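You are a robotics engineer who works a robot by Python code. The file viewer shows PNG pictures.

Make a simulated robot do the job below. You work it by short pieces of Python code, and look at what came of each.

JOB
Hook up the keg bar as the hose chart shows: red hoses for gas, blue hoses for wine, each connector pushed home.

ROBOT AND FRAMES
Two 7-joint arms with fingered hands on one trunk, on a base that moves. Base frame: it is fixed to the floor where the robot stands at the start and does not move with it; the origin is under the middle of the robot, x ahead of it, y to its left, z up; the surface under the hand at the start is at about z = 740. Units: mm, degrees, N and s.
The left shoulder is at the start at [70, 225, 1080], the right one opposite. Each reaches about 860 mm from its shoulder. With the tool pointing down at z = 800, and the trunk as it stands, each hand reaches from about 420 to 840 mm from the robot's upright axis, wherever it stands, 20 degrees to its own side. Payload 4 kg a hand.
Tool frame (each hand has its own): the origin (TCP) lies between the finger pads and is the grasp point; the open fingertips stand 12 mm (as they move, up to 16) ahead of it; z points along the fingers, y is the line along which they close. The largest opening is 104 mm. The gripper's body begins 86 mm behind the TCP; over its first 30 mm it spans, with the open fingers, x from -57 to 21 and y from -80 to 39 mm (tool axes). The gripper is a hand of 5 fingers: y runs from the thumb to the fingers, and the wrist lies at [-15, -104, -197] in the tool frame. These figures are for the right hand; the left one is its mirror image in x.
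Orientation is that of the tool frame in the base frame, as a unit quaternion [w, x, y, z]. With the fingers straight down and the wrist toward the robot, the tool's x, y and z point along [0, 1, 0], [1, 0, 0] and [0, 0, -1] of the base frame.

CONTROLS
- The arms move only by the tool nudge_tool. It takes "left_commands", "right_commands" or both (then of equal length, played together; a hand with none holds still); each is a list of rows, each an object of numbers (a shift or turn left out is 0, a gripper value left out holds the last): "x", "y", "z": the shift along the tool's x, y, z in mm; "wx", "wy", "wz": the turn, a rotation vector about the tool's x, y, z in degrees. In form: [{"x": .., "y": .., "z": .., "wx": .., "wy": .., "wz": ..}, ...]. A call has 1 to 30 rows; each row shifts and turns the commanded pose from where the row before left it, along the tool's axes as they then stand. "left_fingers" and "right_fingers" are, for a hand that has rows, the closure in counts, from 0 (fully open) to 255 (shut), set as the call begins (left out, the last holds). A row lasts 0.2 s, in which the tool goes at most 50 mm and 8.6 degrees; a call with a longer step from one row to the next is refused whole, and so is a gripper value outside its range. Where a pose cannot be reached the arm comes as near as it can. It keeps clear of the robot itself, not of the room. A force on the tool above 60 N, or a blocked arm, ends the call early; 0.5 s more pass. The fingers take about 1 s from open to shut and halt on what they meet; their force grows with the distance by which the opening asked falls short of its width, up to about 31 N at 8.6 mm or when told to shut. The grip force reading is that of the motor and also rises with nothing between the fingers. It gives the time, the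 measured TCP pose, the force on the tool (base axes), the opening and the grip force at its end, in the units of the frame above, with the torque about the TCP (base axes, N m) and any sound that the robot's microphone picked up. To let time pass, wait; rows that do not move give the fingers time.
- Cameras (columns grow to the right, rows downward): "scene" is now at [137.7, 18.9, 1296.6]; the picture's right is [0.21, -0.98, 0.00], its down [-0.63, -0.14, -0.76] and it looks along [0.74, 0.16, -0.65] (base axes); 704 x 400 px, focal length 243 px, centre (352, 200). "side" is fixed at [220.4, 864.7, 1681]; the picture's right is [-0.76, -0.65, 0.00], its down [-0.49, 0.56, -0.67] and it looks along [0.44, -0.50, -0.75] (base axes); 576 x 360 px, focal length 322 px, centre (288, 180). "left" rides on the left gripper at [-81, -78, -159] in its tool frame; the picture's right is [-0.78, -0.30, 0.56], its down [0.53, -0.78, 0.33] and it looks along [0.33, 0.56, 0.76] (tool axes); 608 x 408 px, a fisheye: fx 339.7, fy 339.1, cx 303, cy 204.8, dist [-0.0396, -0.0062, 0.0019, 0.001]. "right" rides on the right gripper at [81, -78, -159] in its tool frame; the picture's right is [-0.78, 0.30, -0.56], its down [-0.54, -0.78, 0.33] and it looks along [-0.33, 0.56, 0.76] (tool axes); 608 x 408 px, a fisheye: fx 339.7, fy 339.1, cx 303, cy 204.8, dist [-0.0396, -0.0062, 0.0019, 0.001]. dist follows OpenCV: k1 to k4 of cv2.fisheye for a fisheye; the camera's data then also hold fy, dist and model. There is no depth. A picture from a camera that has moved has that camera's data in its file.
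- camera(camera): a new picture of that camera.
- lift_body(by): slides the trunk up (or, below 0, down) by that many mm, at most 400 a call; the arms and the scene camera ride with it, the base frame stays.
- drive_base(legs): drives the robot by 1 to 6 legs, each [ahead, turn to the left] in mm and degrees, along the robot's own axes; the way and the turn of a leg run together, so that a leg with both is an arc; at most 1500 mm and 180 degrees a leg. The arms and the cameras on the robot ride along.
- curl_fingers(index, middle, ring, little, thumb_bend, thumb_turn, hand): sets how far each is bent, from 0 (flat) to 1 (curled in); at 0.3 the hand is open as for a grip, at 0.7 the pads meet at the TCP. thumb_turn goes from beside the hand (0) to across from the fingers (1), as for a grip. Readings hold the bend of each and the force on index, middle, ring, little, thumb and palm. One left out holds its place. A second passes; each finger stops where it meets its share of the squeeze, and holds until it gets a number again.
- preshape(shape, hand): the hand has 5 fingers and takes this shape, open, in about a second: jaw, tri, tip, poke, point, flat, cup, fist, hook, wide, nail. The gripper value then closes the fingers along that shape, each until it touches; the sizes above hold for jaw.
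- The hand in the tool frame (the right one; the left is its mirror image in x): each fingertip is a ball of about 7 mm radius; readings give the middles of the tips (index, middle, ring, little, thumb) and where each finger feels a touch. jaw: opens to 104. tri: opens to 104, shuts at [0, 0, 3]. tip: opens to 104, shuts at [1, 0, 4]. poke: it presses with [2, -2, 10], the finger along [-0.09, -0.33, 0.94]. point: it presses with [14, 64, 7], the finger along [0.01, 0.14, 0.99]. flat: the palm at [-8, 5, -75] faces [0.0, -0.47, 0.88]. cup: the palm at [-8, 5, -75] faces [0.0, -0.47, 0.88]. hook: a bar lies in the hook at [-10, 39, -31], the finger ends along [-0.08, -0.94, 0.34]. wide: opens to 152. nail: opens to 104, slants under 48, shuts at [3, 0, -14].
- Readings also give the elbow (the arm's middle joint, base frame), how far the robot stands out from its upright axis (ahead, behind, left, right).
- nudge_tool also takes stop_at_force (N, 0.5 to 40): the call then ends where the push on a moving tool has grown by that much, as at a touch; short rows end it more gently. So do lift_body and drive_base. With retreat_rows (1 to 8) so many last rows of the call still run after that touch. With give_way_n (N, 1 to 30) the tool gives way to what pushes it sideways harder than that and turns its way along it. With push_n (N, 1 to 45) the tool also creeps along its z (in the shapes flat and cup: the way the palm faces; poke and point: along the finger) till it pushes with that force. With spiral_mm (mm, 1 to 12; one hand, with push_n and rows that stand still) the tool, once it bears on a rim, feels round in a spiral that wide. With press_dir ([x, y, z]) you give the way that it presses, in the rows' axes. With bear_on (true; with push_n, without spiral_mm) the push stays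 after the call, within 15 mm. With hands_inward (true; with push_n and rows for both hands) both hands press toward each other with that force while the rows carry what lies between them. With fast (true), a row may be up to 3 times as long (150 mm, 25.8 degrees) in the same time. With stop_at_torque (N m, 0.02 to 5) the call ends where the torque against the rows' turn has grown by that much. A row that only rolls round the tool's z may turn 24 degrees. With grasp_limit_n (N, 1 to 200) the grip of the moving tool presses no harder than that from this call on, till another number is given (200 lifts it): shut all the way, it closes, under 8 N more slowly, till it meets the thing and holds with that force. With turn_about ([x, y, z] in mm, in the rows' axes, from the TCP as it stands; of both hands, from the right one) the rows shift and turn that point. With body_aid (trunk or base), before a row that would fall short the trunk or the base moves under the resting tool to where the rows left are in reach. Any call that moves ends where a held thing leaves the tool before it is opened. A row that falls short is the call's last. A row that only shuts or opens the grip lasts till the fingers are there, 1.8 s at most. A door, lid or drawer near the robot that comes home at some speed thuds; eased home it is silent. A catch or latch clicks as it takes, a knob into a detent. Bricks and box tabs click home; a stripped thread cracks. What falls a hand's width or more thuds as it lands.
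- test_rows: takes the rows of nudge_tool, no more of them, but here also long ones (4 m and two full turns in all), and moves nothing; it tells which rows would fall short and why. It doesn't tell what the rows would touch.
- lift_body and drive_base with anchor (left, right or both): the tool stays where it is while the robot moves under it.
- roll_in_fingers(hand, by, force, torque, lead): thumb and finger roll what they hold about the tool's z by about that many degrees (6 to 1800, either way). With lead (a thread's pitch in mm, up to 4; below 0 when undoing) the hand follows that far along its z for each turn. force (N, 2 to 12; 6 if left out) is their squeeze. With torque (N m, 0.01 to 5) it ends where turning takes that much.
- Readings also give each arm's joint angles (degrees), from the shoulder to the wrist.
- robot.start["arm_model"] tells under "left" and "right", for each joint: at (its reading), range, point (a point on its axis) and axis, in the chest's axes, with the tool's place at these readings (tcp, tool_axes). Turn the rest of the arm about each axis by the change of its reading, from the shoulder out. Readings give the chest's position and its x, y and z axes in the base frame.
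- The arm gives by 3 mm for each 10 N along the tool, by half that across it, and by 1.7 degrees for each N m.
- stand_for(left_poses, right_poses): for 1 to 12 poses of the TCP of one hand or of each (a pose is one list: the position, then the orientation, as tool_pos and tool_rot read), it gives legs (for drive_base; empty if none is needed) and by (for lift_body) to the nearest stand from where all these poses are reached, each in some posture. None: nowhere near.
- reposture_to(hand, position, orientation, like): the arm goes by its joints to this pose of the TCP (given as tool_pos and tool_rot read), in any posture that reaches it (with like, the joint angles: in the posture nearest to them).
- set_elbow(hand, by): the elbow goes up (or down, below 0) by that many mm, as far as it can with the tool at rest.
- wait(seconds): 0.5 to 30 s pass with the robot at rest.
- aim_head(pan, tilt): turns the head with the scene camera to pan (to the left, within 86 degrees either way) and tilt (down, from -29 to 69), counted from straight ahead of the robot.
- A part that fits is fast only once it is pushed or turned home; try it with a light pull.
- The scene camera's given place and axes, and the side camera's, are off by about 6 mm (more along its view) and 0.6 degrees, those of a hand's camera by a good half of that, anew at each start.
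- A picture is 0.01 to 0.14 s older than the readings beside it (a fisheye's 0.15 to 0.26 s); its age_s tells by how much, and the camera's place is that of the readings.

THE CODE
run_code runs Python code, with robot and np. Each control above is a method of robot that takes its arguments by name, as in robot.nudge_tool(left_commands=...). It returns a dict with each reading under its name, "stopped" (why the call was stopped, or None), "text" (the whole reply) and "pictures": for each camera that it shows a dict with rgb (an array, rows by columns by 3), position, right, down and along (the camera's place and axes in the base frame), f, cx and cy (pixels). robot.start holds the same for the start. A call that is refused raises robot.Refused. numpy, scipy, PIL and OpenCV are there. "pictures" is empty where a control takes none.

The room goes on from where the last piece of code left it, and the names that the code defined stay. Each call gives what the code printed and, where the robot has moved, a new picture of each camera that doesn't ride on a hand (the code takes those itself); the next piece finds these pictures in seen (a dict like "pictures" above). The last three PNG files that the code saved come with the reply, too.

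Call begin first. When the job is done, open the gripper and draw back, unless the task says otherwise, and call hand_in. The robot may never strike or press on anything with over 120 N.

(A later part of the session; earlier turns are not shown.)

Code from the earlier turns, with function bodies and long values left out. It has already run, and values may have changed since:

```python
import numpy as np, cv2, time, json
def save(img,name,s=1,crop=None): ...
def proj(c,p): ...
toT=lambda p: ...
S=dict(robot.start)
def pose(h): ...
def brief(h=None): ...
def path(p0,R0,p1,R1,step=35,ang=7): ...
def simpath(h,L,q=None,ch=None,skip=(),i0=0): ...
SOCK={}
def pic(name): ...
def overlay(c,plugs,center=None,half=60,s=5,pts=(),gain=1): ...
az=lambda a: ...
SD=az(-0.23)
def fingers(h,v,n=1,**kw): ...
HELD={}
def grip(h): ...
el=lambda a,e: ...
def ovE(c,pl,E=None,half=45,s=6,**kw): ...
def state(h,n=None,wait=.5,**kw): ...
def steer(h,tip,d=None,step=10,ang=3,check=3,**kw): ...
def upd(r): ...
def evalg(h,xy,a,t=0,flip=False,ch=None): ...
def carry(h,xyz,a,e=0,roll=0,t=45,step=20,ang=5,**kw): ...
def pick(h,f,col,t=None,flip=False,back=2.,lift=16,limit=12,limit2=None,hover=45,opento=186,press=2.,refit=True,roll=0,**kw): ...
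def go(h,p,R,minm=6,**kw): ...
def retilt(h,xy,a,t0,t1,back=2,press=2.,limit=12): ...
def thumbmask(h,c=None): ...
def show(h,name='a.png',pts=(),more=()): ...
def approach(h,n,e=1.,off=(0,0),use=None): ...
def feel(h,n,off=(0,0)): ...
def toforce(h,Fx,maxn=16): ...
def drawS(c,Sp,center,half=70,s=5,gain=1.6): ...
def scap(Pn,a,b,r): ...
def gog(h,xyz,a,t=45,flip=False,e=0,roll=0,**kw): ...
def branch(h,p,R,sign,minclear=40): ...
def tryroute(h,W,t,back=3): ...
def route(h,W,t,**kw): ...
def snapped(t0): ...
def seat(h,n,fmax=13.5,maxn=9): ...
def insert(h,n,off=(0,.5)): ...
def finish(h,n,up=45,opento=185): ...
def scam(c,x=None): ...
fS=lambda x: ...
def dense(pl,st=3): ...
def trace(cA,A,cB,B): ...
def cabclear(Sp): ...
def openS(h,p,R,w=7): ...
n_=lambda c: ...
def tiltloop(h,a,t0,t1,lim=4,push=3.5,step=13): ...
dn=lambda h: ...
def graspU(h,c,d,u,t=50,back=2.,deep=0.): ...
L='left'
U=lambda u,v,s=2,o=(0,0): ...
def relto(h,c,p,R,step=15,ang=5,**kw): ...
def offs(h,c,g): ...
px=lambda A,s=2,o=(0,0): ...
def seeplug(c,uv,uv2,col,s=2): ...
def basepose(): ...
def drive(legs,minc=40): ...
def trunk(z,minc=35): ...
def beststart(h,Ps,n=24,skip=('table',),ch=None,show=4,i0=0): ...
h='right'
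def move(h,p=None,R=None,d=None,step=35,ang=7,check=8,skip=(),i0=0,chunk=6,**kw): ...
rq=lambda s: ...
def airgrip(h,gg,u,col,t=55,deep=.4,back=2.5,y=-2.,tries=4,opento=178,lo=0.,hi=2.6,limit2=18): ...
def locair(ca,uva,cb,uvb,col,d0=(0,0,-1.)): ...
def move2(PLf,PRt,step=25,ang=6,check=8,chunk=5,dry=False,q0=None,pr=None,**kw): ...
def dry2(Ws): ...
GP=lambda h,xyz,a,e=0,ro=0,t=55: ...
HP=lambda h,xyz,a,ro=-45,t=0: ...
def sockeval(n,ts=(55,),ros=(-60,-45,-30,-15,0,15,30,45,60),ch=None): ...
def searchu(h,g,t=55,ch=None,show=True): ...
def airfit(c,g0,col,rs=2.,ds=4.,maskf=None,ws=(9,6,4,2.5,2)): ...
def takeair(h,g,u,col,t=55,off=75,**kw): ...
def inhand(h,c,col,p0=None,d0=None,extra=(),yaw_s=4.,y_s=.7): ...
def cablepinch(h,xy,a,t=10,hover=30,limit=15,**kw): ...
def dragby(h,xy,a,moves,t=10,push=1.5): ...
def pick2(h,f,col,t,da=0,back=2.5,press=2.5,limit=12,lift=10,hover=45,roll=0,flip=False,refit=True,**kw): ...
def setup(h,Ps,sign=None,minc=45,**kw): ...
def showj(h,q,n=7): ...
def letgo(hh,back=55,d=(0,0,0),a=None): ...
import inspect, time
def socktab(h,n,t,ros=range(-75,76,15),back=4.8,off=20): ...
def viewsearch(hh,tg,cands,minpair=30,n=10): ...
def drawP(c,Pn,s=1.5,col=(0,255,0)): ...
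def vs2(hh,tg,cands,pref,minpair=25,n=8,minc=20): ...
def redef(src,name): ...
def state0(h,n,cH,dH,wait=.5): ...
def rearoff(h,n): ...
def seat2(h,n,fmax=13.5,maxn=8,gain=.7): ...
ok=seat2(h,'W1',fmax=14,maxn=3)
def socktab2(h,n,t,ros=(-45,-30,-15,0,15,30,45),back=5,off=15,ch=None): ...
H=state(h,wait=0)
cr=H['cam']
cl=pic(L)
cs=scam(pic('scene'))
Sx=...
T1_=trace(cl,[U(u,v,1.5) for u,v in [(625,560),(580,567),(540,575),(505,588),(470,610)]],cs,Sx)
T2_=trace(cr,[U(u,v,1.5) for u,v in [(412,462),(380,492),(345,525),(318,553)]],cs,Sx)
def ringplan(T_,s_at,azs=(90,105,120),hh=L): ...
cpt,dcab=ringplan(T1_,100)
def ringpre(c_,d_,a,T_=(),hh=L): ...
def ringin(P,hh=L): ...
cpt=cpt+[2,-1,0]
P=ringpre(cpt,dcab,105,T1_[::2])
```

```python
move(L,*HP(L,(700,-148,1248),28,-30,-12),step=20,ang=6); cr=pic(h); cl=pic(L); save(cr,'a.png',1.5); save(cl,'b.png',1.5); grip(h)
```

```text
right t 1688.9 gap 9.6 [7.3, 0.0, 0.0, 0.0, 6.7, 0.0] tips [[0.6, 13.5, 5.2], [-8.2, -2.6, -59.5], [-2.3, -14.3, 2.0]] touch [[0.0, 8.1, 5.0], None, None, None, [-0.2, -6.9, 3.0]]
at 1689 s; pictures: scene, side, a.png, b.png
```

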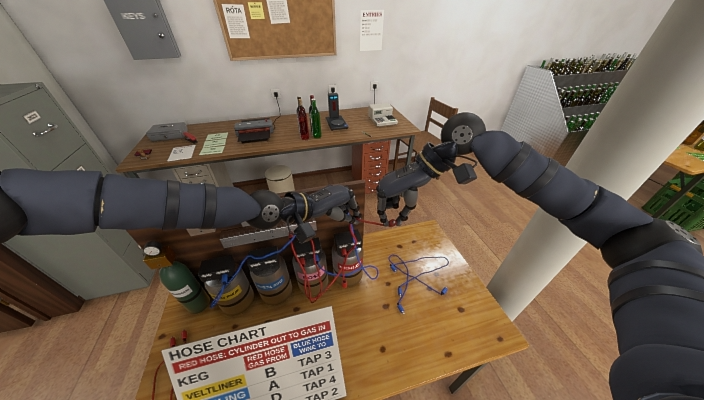

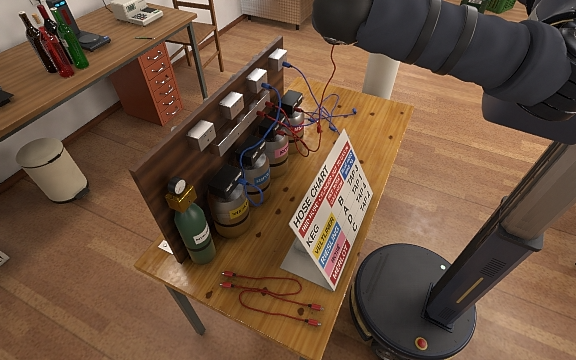

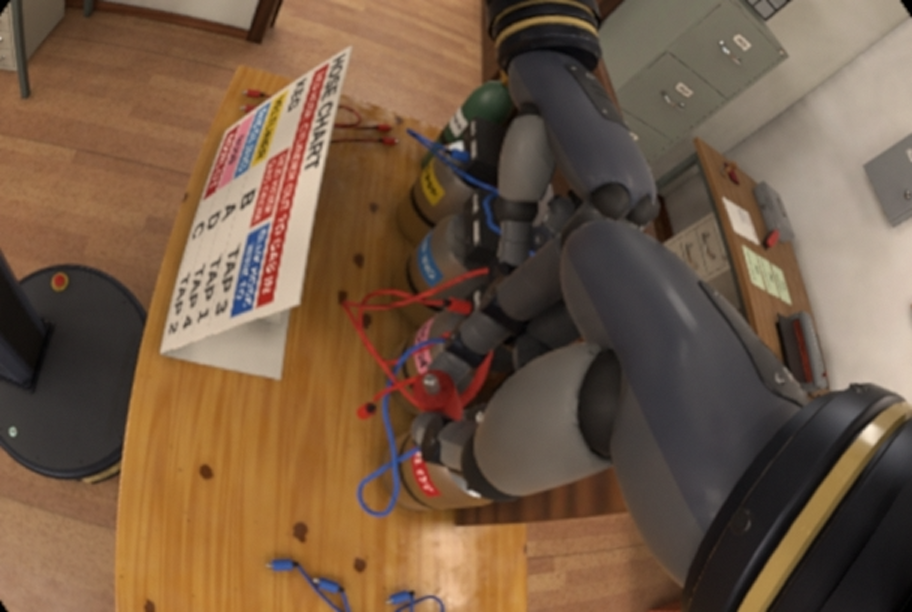

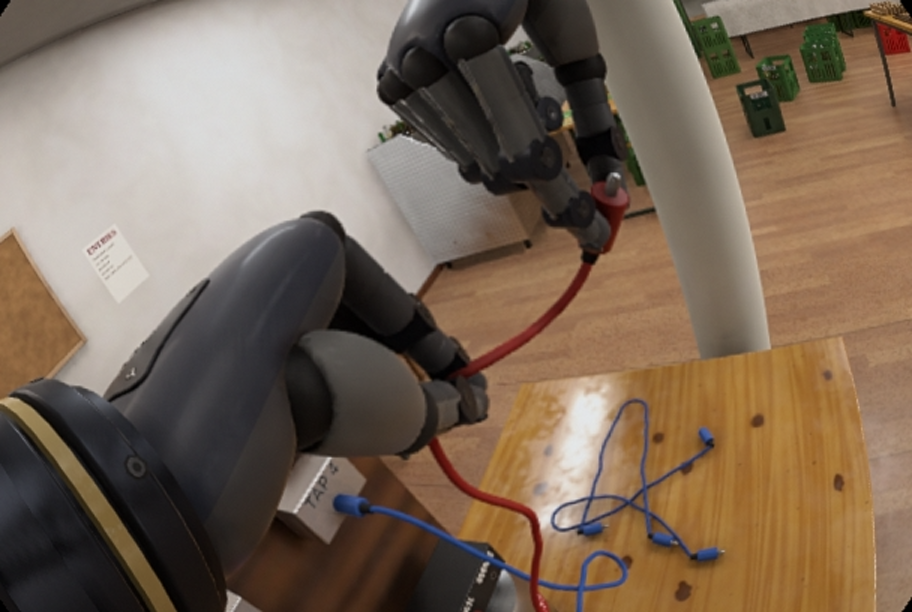

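```python
fingers(h,120,5); p_,R_=pose(h); r=move(h,p_-R_[:,2]*45+[0,-60,0],step=25,stop_at_force=3); HELD.pop(h,None)
Q=HP(L,(720,-90,1390),18,-35,0); print(simpath(L,path(*pose(L),*Q))); move(L,*Q,step=20); upd(robot.wait(seconds=1.)); cr=pic(h); cl=pic(L); save(cr,'a.png',1.5); save(cl,'b.png',1.5); brief()
```

```text
{'ok': True, 'clear': (215.9, 'plugs', 0), 'self': 180, 'pair': 91, 'margin': 27, 'q': array([ 107.7,   37.6, -103.1,  102.4,  121.7,  -13.8,  -19.4])}
left p [ 720.   -87.9 1388.2] F [ 0.1  0.6 -0.2] gap 0.1 ff [0.1, 0.0, 0.1, 0.1, 0.0, 0.0] q [107, 38, -102, 103, 120, -14, -18] el [ 537.  383. 1507.]
right p [ 643.9 -273.8 1324.2] F [ 1.1 -0.5  0.2] gap 54.5 ff [0.0, 0.0, 0.1, 0.0, 0.2, 0.1] q [75, 58, -54, 97, 110, -86, -33] el [ 386. -513. 1396.]
at 1701 s; pictures: scene, side, a.png, b.png
```

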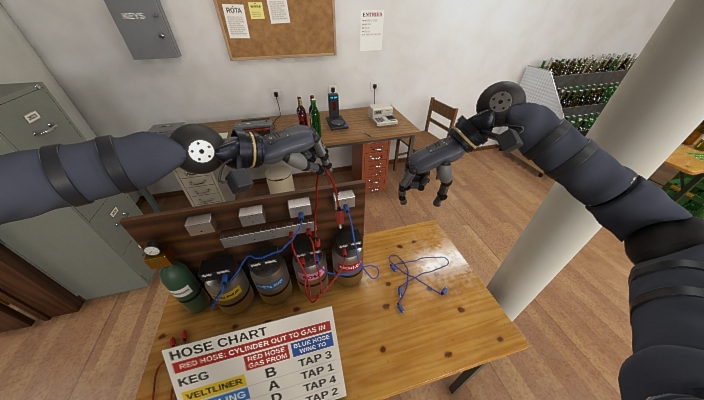

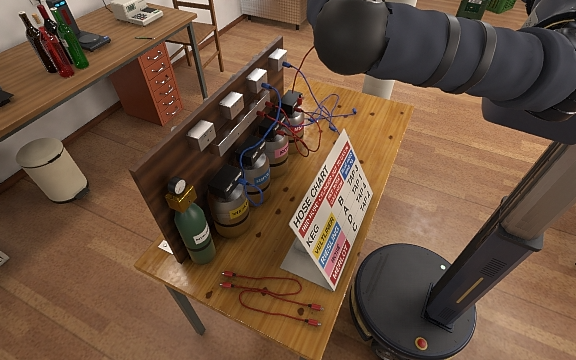

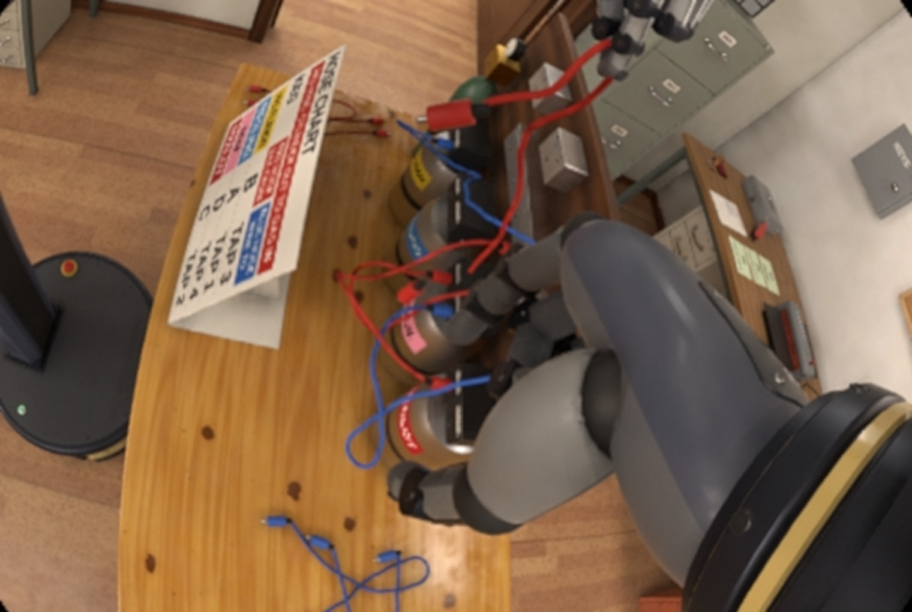

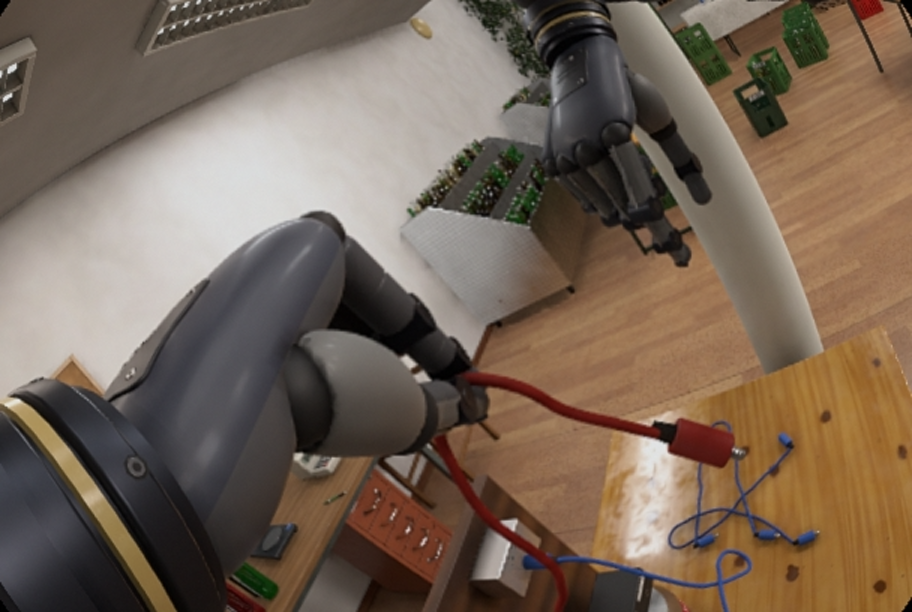

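```python
drive([[0,26]]); move(L,*HP(L,(660,130,1410),42,-35,0),step=15); move(h,*GP(h,(690,-60,1230),-30,-60,0,45)); upd(robot.wait(seconds=3.)); cr=pic(h); cl=pic(L); cs=scam(pic('scene')); save(cr,'a.png',1.5); save(cl,'b.png',1.5); save(cs,'c.png',4,crop=(260,110,480,310)); brief()
```

```text
sweep (239.9, 'plugs', 0, 'right') to 172 1 21
base [ 172.3   -1.1   21.3 1435. ] None
off [-2.3  3.3 -0.7] 0.4
left p [ 657.2  133.9 1409.6] F [-0.6 -0.6 -0.8] gap 0.1 ff [0.0, 0.0, 0.1, 0.0, 0.1, 0.1] q [119, 38, -111, 112, 121, -8, -11] el [ 310.  498. 1557.]
right p [ 688.4  -60.8 1236.4] F [-0.9  0.2  0.1] gap 54.5 ff [0.0, 0.0, 0.1, 0.0, 0.0, 0.1] q [59, 74, -57, 116, 98, -59, 2] el [ 521. -442. 1389.]
at 1713 s; pictures: scene, side, a.png, b.png, c.png
```

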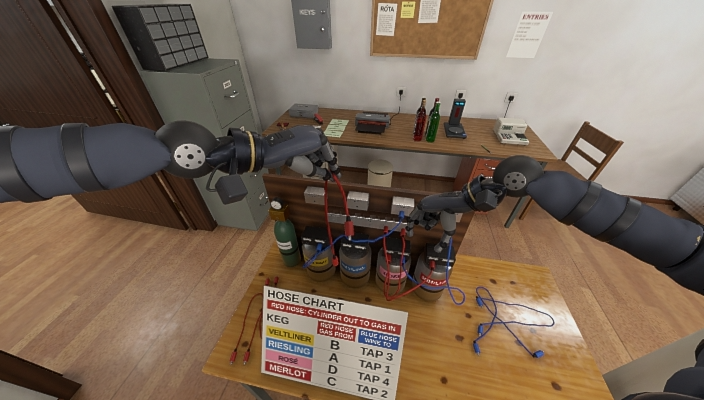

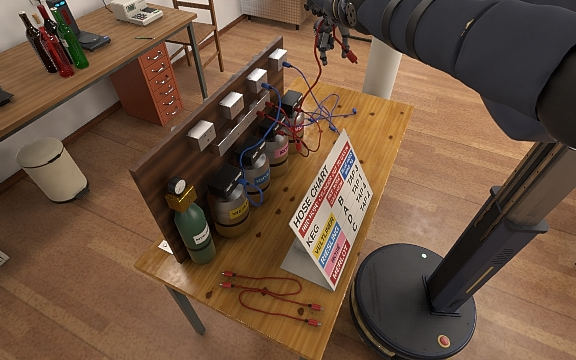

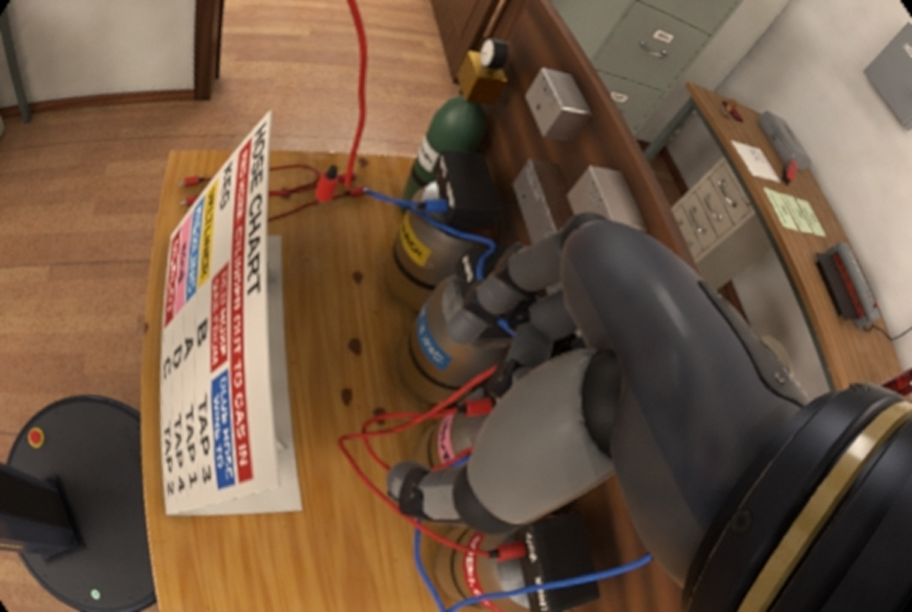

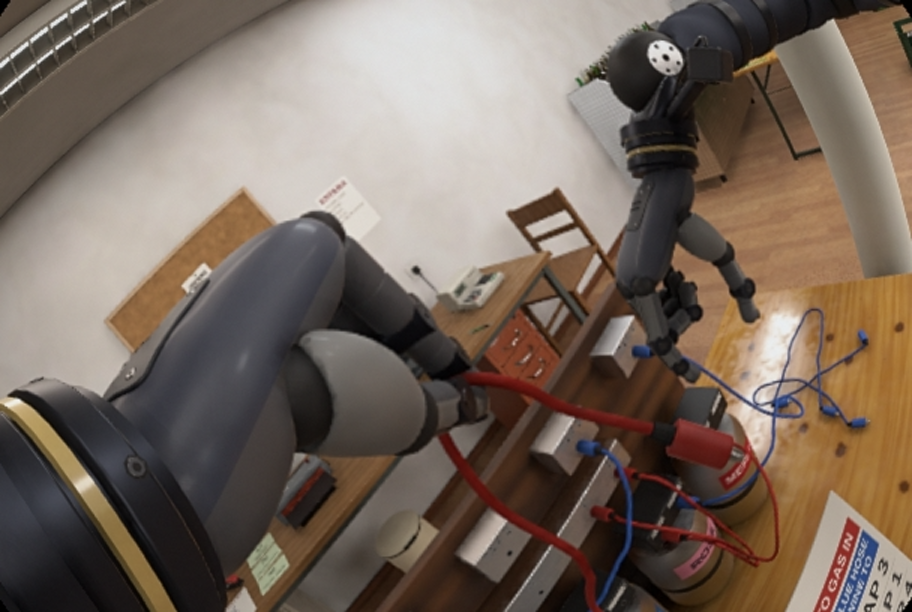

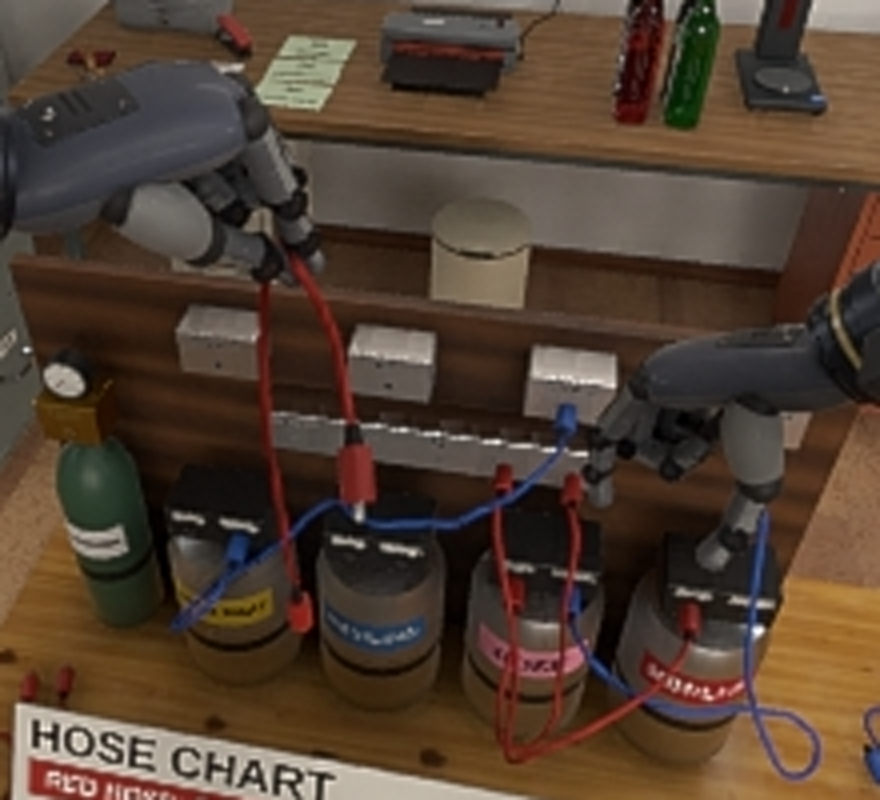

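```python
g=locair(cr,U(326,189,1.5),cs,U(301,613,4,(260,110)),'r'); save(ovE(cr,g[:2],g[3]),'a.png'); o=searchu(h,g,t=52); socktab2(h,'A',54,ros=(0,15,30))
```

```text
tri [ 675.2  149.4 1109.4] [1.1, 1.1] fit [ 674.9  151.4 1111.1] [-0.1  0.1 -1. ] 0.2 31
39 u az -30 el -6 pair,clear,score,cab (116, 103, 45, 86, [50, 37, -62, 84, 104, -50, -1])
39 u az -15 el -5 pair,clear,score,cab (122, 98, 45, 86, [53, 30, -61, 71, 111, -65, -19])
39 u az -45 el -6 pair,clear,score,cab (108, 103, 45, 90, [49, 43, -65, 96, 87, -38, 25])
38 u az -60 el -5 pair,clear,score,cab (100, 102, 39, 96, [32, 38, -46, 105, 56, -47, 51])
34 u az 0 el -5 pair,clear,score,cab (126, 79, 34, 88, [57, 22, -60, 57, 113, -81, -34])
31 u az -75 el -5 pair,clear,score,cab (93, 103, 32, 105, [34, 40, -54, 112, 32, -50, 83])
A 54 0 (19.9, 'taps', 7) cab b1 23 11 score 45
A 54 15 (22.4, 'mani', 2) cab b1 25 0 score 45
A 54 30 (22.4, 'mani', 2) cab b1 22 0 score 40
at 1713 s; pictures: a.png
```

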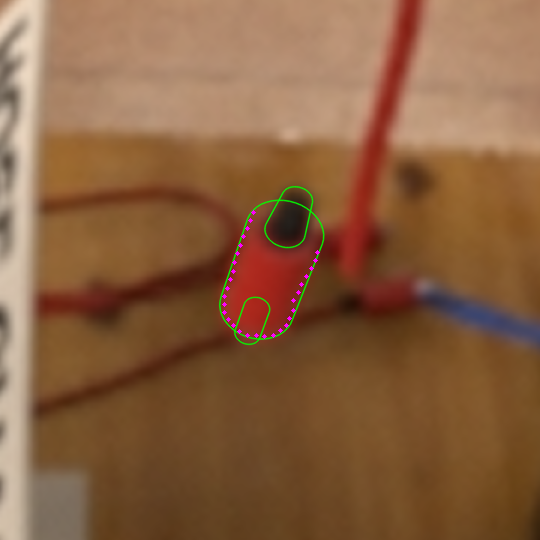

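```python
ok=takeair(h,g,az(-40),'r',t=52); print(ok); brief()
```

```text
near [ 670.   149.4 1110.9] [ 0.   0.3 -1. ] 0.9 21
Traceback (most recent call last):
  File "code284", line 1, in <module>
    ok=takeair(h,g,az(-40),'r',t=52); print(ok); brief()
  File "code190", line 14, in takeair
    if g1[2]>.6 or len(g1[3])<30: save(ovE(c1,g1[:2],g1[3],half=70,s=4),'a.png'); raise Exception('fit doubtful')
                                                                                  ^^^^^^^^^^^^^^^^^^^^^^^^^^^^^^^
Exception: fit doubtful
at 1720 s; pictures: scene, side, a.png
```

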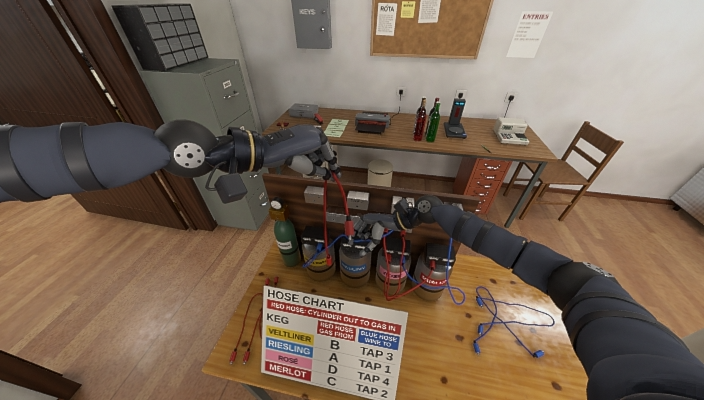

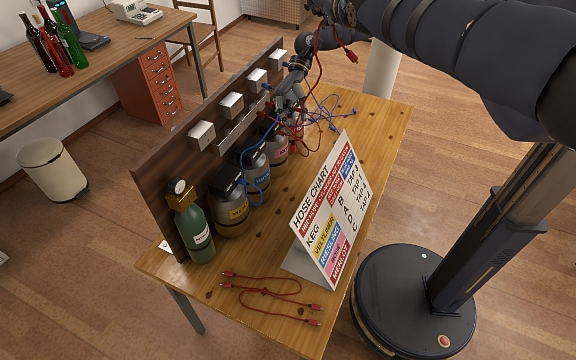

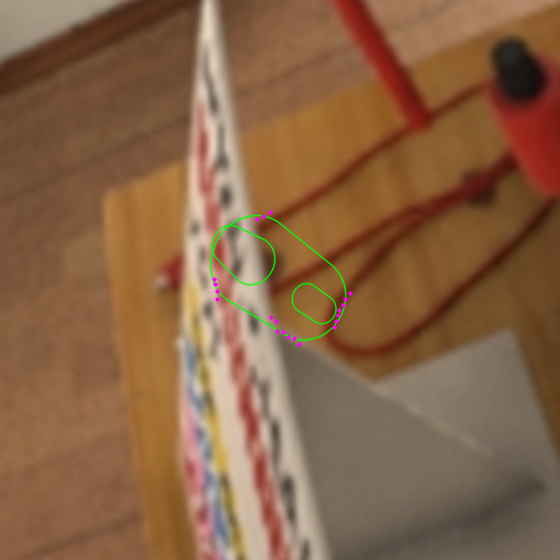

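```python
ims=[]
for i in range(6):
    upd(robot.wait(seconds=[.5,.5,.5,10,.5,.5][i])); c=pic(h); ims.append(overlay(c,[g[:2]],half=90,s=2))
save(np.vstack([np.hstack(ims[:3]),np.hstack(ims[3:])]),'a.png')
```

```text
at 1736 s; pictures: scene, side, a.png
```

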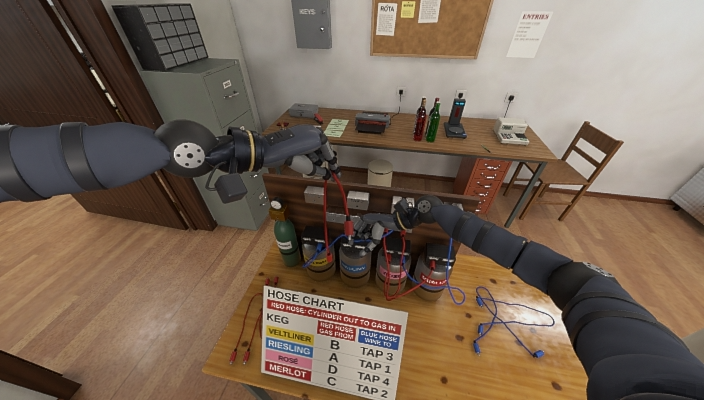

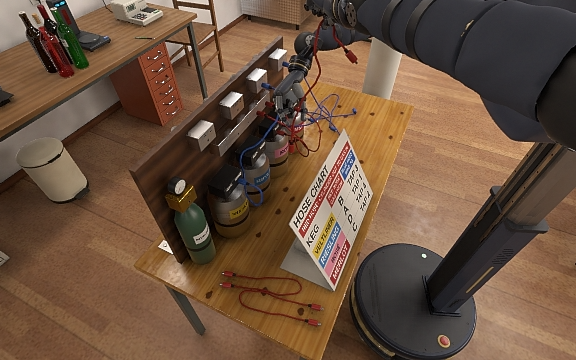

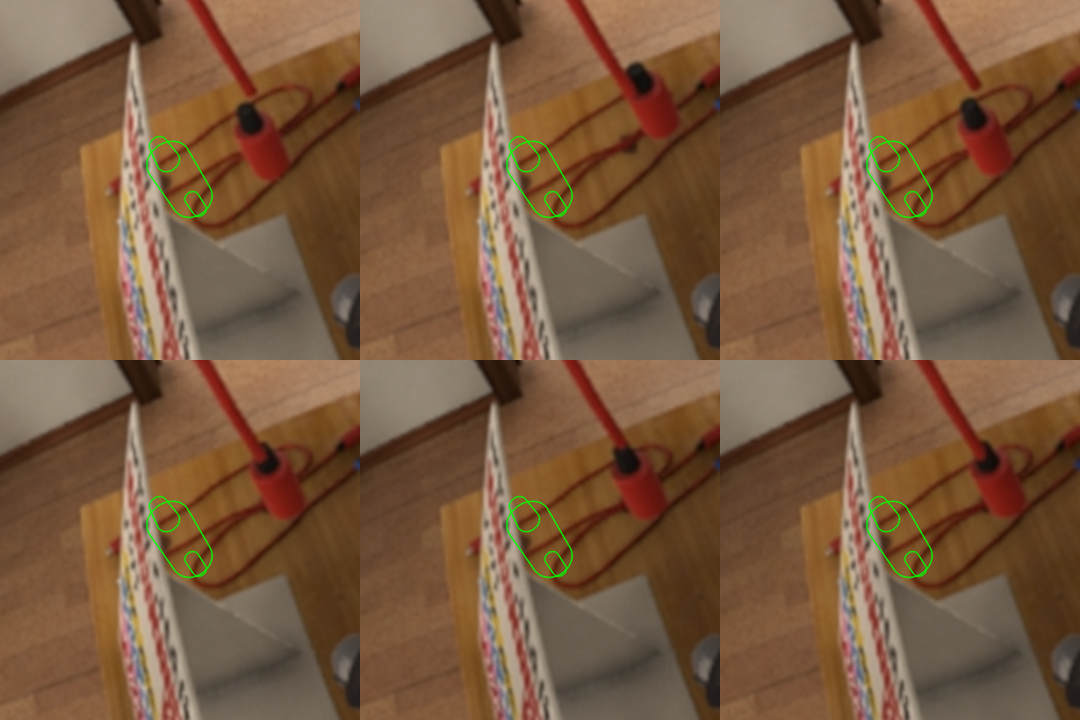

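```python
cr=c; cs=scam(pic('scene')); uv=np.array(proj(cr,g[0]))+np.array([279,126])/2-90; print(uv)
def reds(c,col,uv,r=14):
    a=c['rgb'].astype(float); x0,y0=int(uv[0]-r),int(uv[1]-r); b=a[y0:y0+2*r,x0:x0+2*r]; s=b.sum(2)+30
    m=((b[...,0]-np.maximum(b[...,1],b[...,2]))/s>.28) if col=='r' else ((b[...,2]-b[...,0])/s>.17)
    m=cv2.morphologyEx(m.astype(np.uint8),cv2.MORPH_OPEN,np.ones((3,3),np.uint8)); yy,xx=np.nonzero(m); return x0+xx.mean(),y0+yy.mean(),len(xx)
us=reds(cs,'r',proj(cs,g[0])); print(us,proj(cs,g[0]))
g=locair(cr,uv,cs,us[:2],'r'); save(np.hstack([ovE(cr,g[:2],g[3]),overlay(cs,[g[:2]],half=27,s=10)]),'c.png')
if g[2]<.4: ok=takeair(h,g,az(-40),'r',t=52); print(ok); brief()
```

```text
[237.4 217.2]
(np.float64(328.8285714285714), np.float64(257.51428571428573), 35) [334.3 262.6]
tri [ 710.6  179.  1081.6] [1.9, 1.9] fit [ 711.5  181.7 1083.9] [ 0.  -0.1 -1. ] 0.41 52
at 1736 s; pictures: c.png
```

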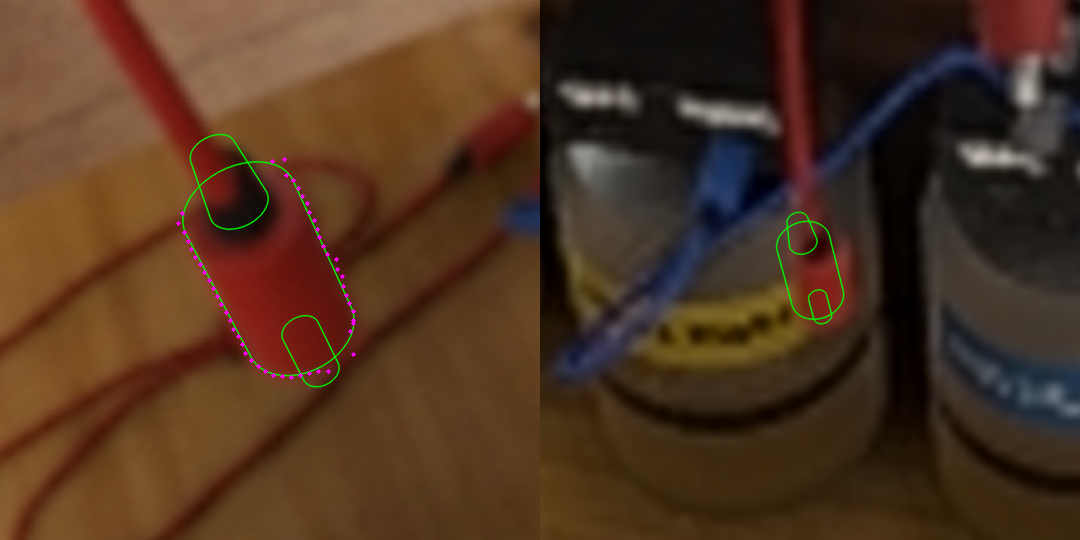

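```python
ok=takeair(h,g,az(-40),'r',t=52); print(ok); brief()
```

```text
near [ 709.9  178.5 1082.4] [-0. -0. -1.] 0.18 60
tri [ 711.6  175.4 1089.6] [0.9, 0.9] shift [ 1.6 -3.2  7.2]
   0.23 61 {'t': 53.1, 'yaw': 1.9, 'ahead': -4.5, 'deep': 0.9, 'y': -2.5}
   0.29 60 {'t': 52.8, 'yaw': 1.6, 'ahead': 1.2, 'deep': 0.2, 'y': -1.7}
inhand n 27 rms 0.28 b 0.20 t 52.5 yaw 1.6 ahead 4.2 deep 0.9 az 54.1 el -88.6 gap 9.8
right t 1747.1 gap 9.8 [11.5, 0.1, 0.0, 0.1, 11.4, 0.0] tips [[1.7, 10.8, 3.6], [-8.7, -1.6, -58.7], [1.0, -13.5, 3.0]] touch [[1.4, 6.7, 3.9], None, None, None, [1.3, -9.1, 2.0]]
True
left p [ 658.5  134.4 1409.5] F [-0.2  0.1  0.5] gap 0.1 ff [0.0, 0.0, 0.1, 0.1, 0.0, 0.0] q [119, 38, -111, 112, 121, -8, -11] el [ 311.  499. 1559.]
right p [ 713.2  178.1 1091.7] F [-0.4  0.  -0.2] gap 9.7 ff [16.3, 0.0, 0.0, 0.0, 16.3, 0.0] q [54, 34, -69, 81, 91, -41, 12] el [ 598. -256. 1275.]
at 1748 s; pictures: scene, side, a.png
```

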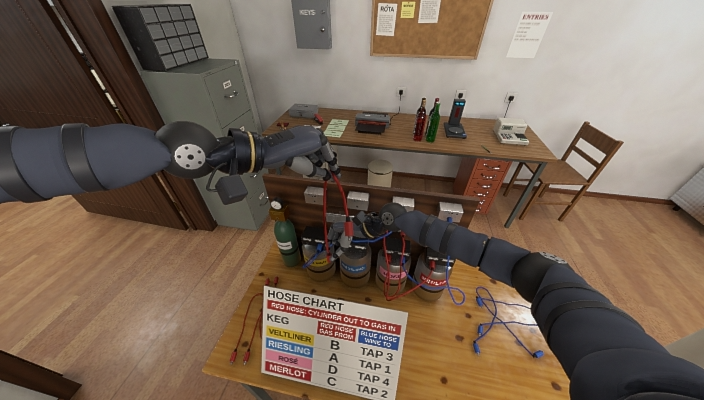

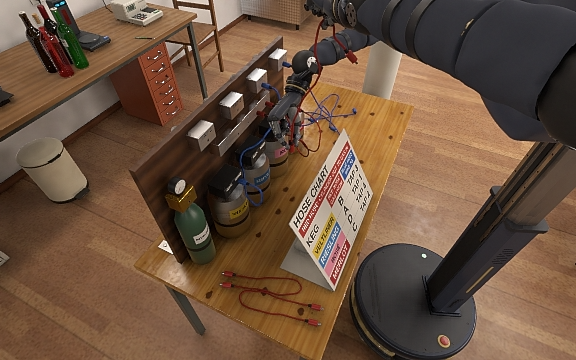

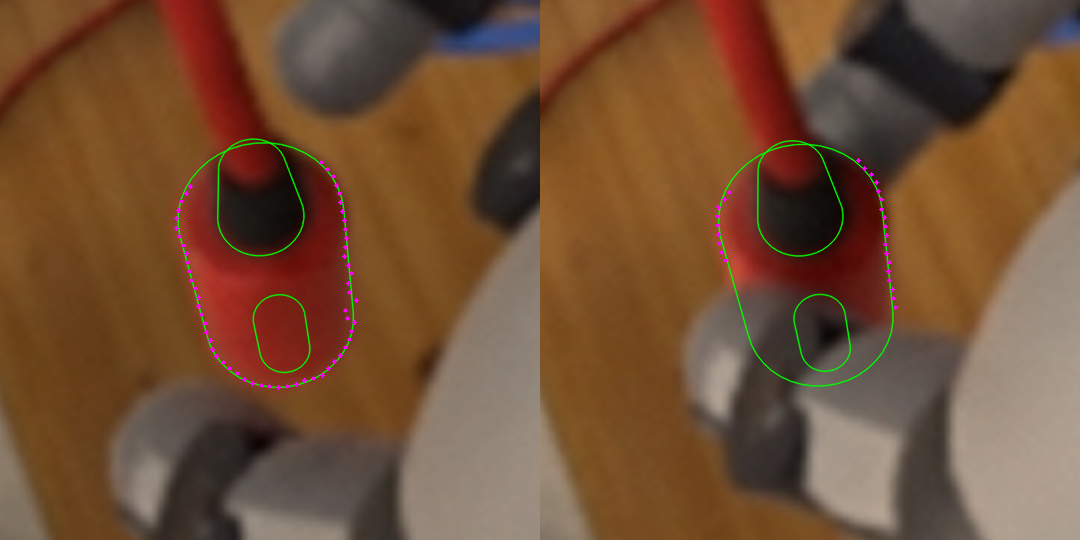

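```python
Ws=[(HP(L,(660,215,1320),40,-35,0),GP(h,(760,165,1095),-10,-55,-15,52)),(HP(L,(660,275,1215),30,-35,0),GP(h,(830,148,1062),0,-12,5,52)),(HP(L,(680,280,1195),25,-35,0),GP(h,(858,145,1041),0,0,10,52))]
dry2(Ws)
```

```text
True (84.2, 'taps', 7, 'right') pair 91 {'left': 32, 'right': 57} {'left': [88, 50, -90, 107, 128, -22, -42], 'right': [62, 35, -76, 86, 69, -40, 3]} dist 245
True (64.6, 'taps', 7, 'right') pair 105 {'left': 22, 'right': 54} {'left': [66, 48, -75, 88, 142, -44, -76], 'right': [64, 31, -87, 84, 34, -38, -10]} dist 256
True (44.0, 'heads', 2, 'right') pair 132 {'left': 20, 'right': 51} {'left': [65, 41, -74, 76, 144, -53, -83], 'right': [60, 28, -87, 78, 15, -38, -7]} dist 266
at 1748 s; pictures: none, as the robot has not moved
```

```python
for a_,b_ in Ws: move2(a_,b_)
H=state(h,'A'); show(h,pts=[SOCK['A']]); save(H['cam'],'b.png',1.5); cl=pic(L); save(cl,'c.png',1.5)
```

```text
L [ 660.  214. 1322.] [88, 50, -90, 107, 128, -22, -42] 0.1 R [ 757.  163. 1101.] [62, 35, -76, 86, 69, -41, 3] 9.6
L [ 660.  275. 1214.] [66, 48, -75, 88, 142, -44, -76] 0.1 R [ 825.  150. 1065.] [64, 31, -87, 84, 34, -38, -10] 9.6
L [ 681.  279. 1195.] [64, 41, -71, 77, 141, -53, -82] 0.1 R [ 853.  145. 1043.] [60, 28, -87, 79, 15, -38, -7] 9.6
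inhand n 27 rms 0.12 b 0.12 t 52.9 yaw 0.5 ahead 3.9 deep 0.6 az 0.4 el -0.9 gap 9.6
   tip-sock: along -24.0 left -3.4 up 4.9 reloc [ 0.3 -0.5  0.8] ['T2', 'B', 'W2', 'G2', 'G1'] F [-0.1  0.7  0.7] ff 17.2
at 1756 s; pictures: scene, side, a.png, b.png, c.png
```

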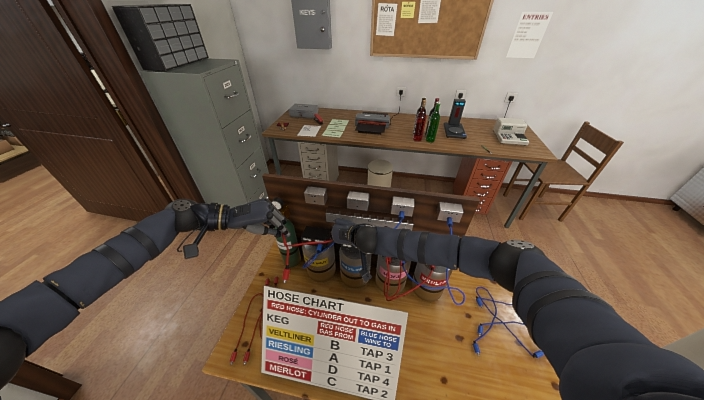

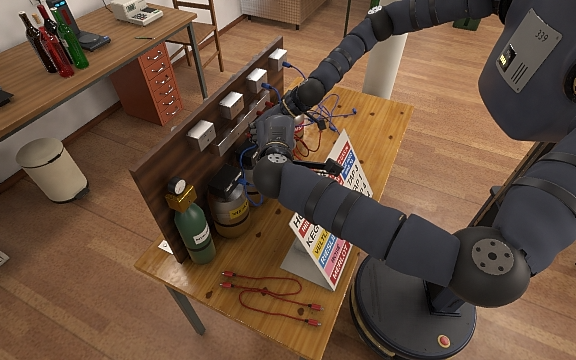

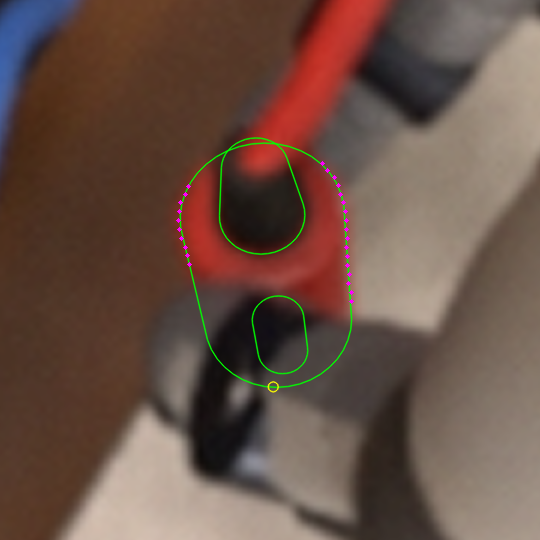

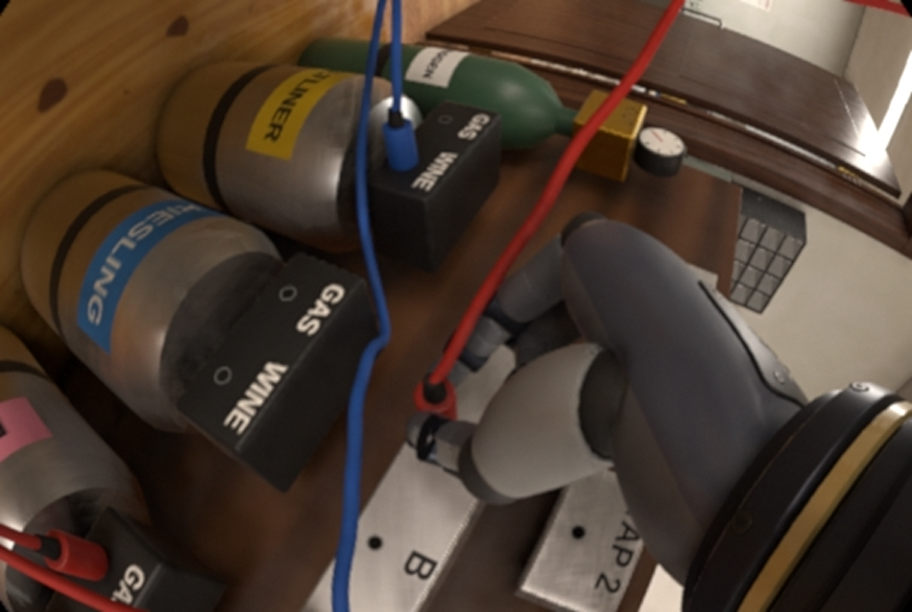

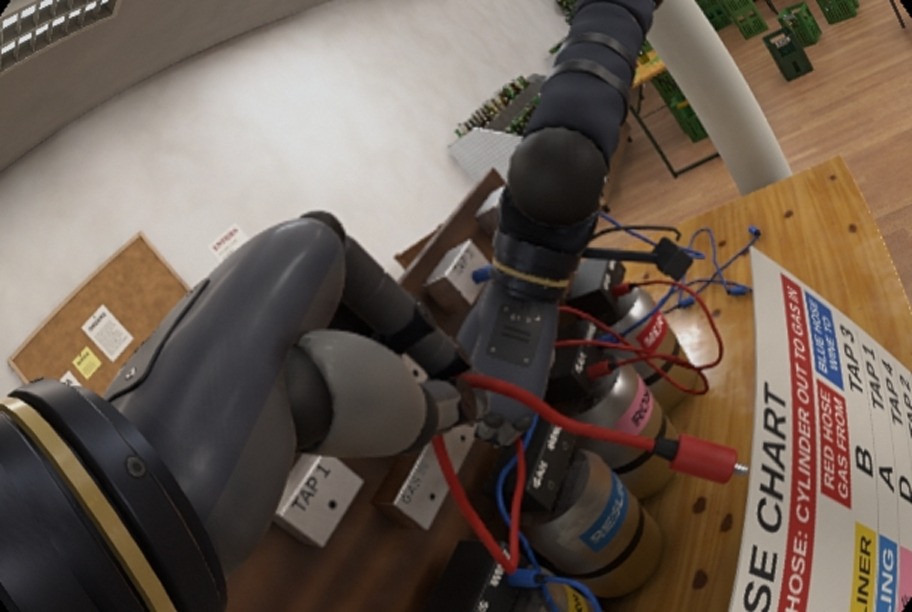

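```python
redef('''def insert(h,n,off=(0,.5)):
    approach(h,n,off=off); d=feel(h,n,off=off)
    if d<1.5 and -toT(S[h+'_force'])@SD<2:
        rel(h,SD*4,4,stop_at_force=4); H=state(h,n); d=(H['tip']-SOCK[n])@SD
    if d<1.5: show(h,pts=[SOCK[n]]); print('seems to miss'); return False
    ok=seat2(h,n,maxn=7); show(h,pts=[SOCK[n]]); print('snapped',ok); return ok
''','insert')
move(L,d=(15,-15,-10)); steer(h,SOCK['A']-20*SD,el(-.23,1)); H=state(h,'A'); ok=insert(h,'A')
```

```text
inhand n 27 rms 0.18 b 0.02 t 53.0 yaw 0.9 ahead 3.9 deep 0.5 az -0.2 el 1.1 gap 9.6
   tip-sock: along -20.3 left -0.3 up -0.1 reloc [ 0.4 -0.1  0.9] ['T2', 'W2', 'G2', 'G1'] F [-0.2  0.6 -1. ] ff 17.2
inhand n 27 rms 0.17 b 0.11 t 53.4 yaw 0.4 ahead 4.2 deep 0.6 az -0.5 el 0.7 gap 9.6
   tip-sock: along -11.9 left 0.4 up 0.9 reloc [ 0.6 -0.5  0.7] ['T2', 'B', 'W2', 'G2', 'G1', 'OUT'] F [-0.1  0.2 -0.1] ff 17.2
inhand n 27 rms 0.16 b 0.19 t 53.3 yaw 0.8 ahead 4.1 deep 0.5 az -0.2 el 0.8 gap 9.6
   tip-sock: along -4.5 left 0.1 up 0.4 reloc [ 0.6 -0.7  0.7] ['T2', 'B', 'W2', 'G2', 'G1'] F [ 1.1 -0.3 -0.3] ff 17.3
   clearance at home (20.5, 'mani', 2)
   feel: stopped in row 9 (ri [-1.2  0.  -0.2]
inhand n 28 rms 0.26 b 0.17 t 56.1 yaw 1.4 ahead 3.9 deep 0.8 az -0.1 el -2.1 gap 9.6
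   tip-sock: along 1.8 left 1.1 up -0.7 reloc [ 0.7 -0.7  0.8] ['T2', 'B', 'W2', 'G2', 'G1'] F [-1.7 -0.6  0. ] ff 17.4
   rear left 1.1 up 0.6 depth 1.9 fw 3.5
inhand n 29 rms 0.28 b 0.00 t 55.7 yaw 0.8 ahead 3.5 deep 0.6 az -0.4 el -1.8 gap 9.6
   tip-sock: along 2.2 left 1.0 up -1.1 reloc [ 0.5 -0.1  0.6] ['T2', 'B', 'W2', 'G2', 'G1'] F [-4.7  0.3 -1. ] ff 17.8
   rear left 1.2 up -0.0 depth 2.3 fw 3.5
inhand n 30 rms 0.20 b 0.01 t 54.3 yaw 0.6 ahead 3.3 deep 1.1 az -0.3 el -0.3 gap 9.7
   tip-sock: along 3.9 left 1.6 up -0.8 reloc [ 1.2 -0.4  0.7] ['T2', 'B', 'W2', 'G2', 'G1'] F [-8.4  1.2 -0.3] ff 18.3
   rear left 1.7 up -0.7 depth 3.9 fw 2.7
inhand n 30 rms 0.13 b 0.06 t 55.7 yaw 0.1 ahead 3.3 deep 0.8 az -1.0 el -1.7 gap 9.8
   tip-sock: along 4.4 left 1.2 up -1.0 reloc [ 0.5 -0.6  0.5] ['T2', 'B', 'W2', 'G2', 'G1', 'OUT'] F [-9.7  1.4 -1. ] ff 18.7
   rear left 1.7 up 0.0 depth 4.5 fw 2.4
inhand n 31 rms 0.21 b 0.00 t 54.3 yaw 0.6 ahead 2.7 deep 0.7 az -0.4 el -0.6 gap 9.8
   tip-sock: along 4.7 left 1.6 up -1.1 reloc [ 1.4 -0.3  1.8] ['T2', 'B', 'W2', 'G2', 'G1'] F [-11.    1.7  -0.1] ff 19.2
   rear left 1.7 up -0.8 depth 4.7 fw 2.0
  >> 1770.7 ['heard: snap']
inhand n 28 rms 0.15 b 0.11 t 55.4 yaw 1.1 ahead 3.5 deep 0.7 az 0.1 el -1.8 gap 9.8
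   tip-sock: along 9.1 left 1.3 up -1.3 reloc [ 0.2 -0.8  0.8] ['T2', 'B', 'W2', 'G2', 'G1'] F [-10.    3.6  -1.4] ff 20.1
snapped True
at 1771 s; pictures: scene, side, a.png
```

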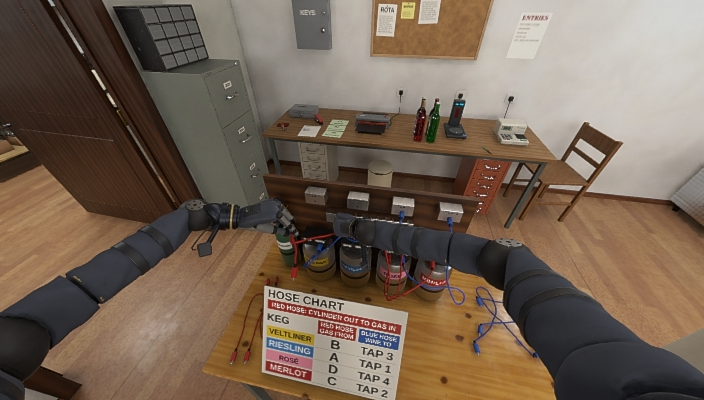

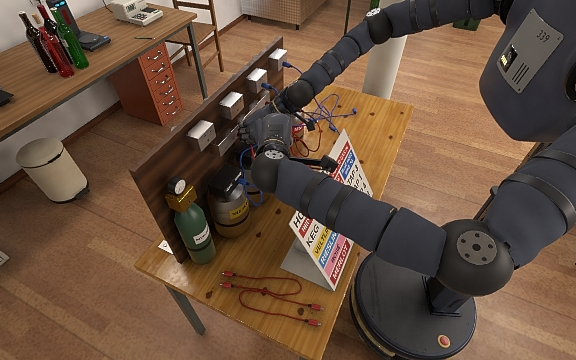

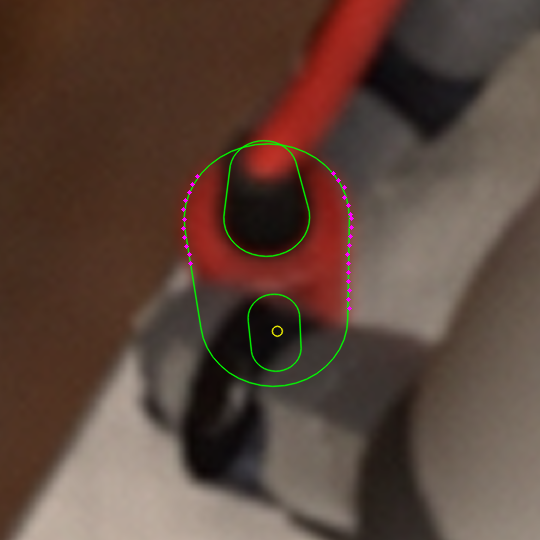

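```python
OFF=[.8,-.3]
redef(inspect.getsource(insert).replace("def insert(h,n,off=(0,.5)):","def insert(h,n,off=None):\n    off=OFF if off is None else off"),'insert')
redef(inspect.getsource(seat2).replace("l,u,dep=rearoff(h,n);","l,u,dep=rearoff(h,n); l-=1.1; u+=.5;"),'seat2')
finish(h,'A',up=35); move(h,*GP(h,(770,90,1130),0,-20,0,50),i0=2); move(h,*GP(h,(720,-30,1240),-30,-55,0,45))
move(L,*HP(L,(740,230,1265),45,-35,0),step=12); upd(robot.wait(seconds=3)); cr=pic(h); cl=pic(L); cs=scam(pic('scene')); save(cr,'a.png',1.5); save(cl,'b.png',1.5); print(toT(S['left_force']))
```

```text
inhand n 25 rms 0.18 b 0.17 t 54.2 yaw 1.8 ahead 4.1 deep 0.5 az 0.5 el -0.5 gap 9.4
   tip-sock: along 9.0 left 0.4 up -0.8 reloc [ 1.2 -0.6  0.5] ['T2', 'B', 'W2', 'G2', 'G1'] F [ 2.1  2.3 -0.8] ff 18.0
pull test [ 3.4  2.  -0.6] 9.0
[ 0.4 -0.6  0.2]
at 1792 s; pictures: scene, side, a.png, b.png
```

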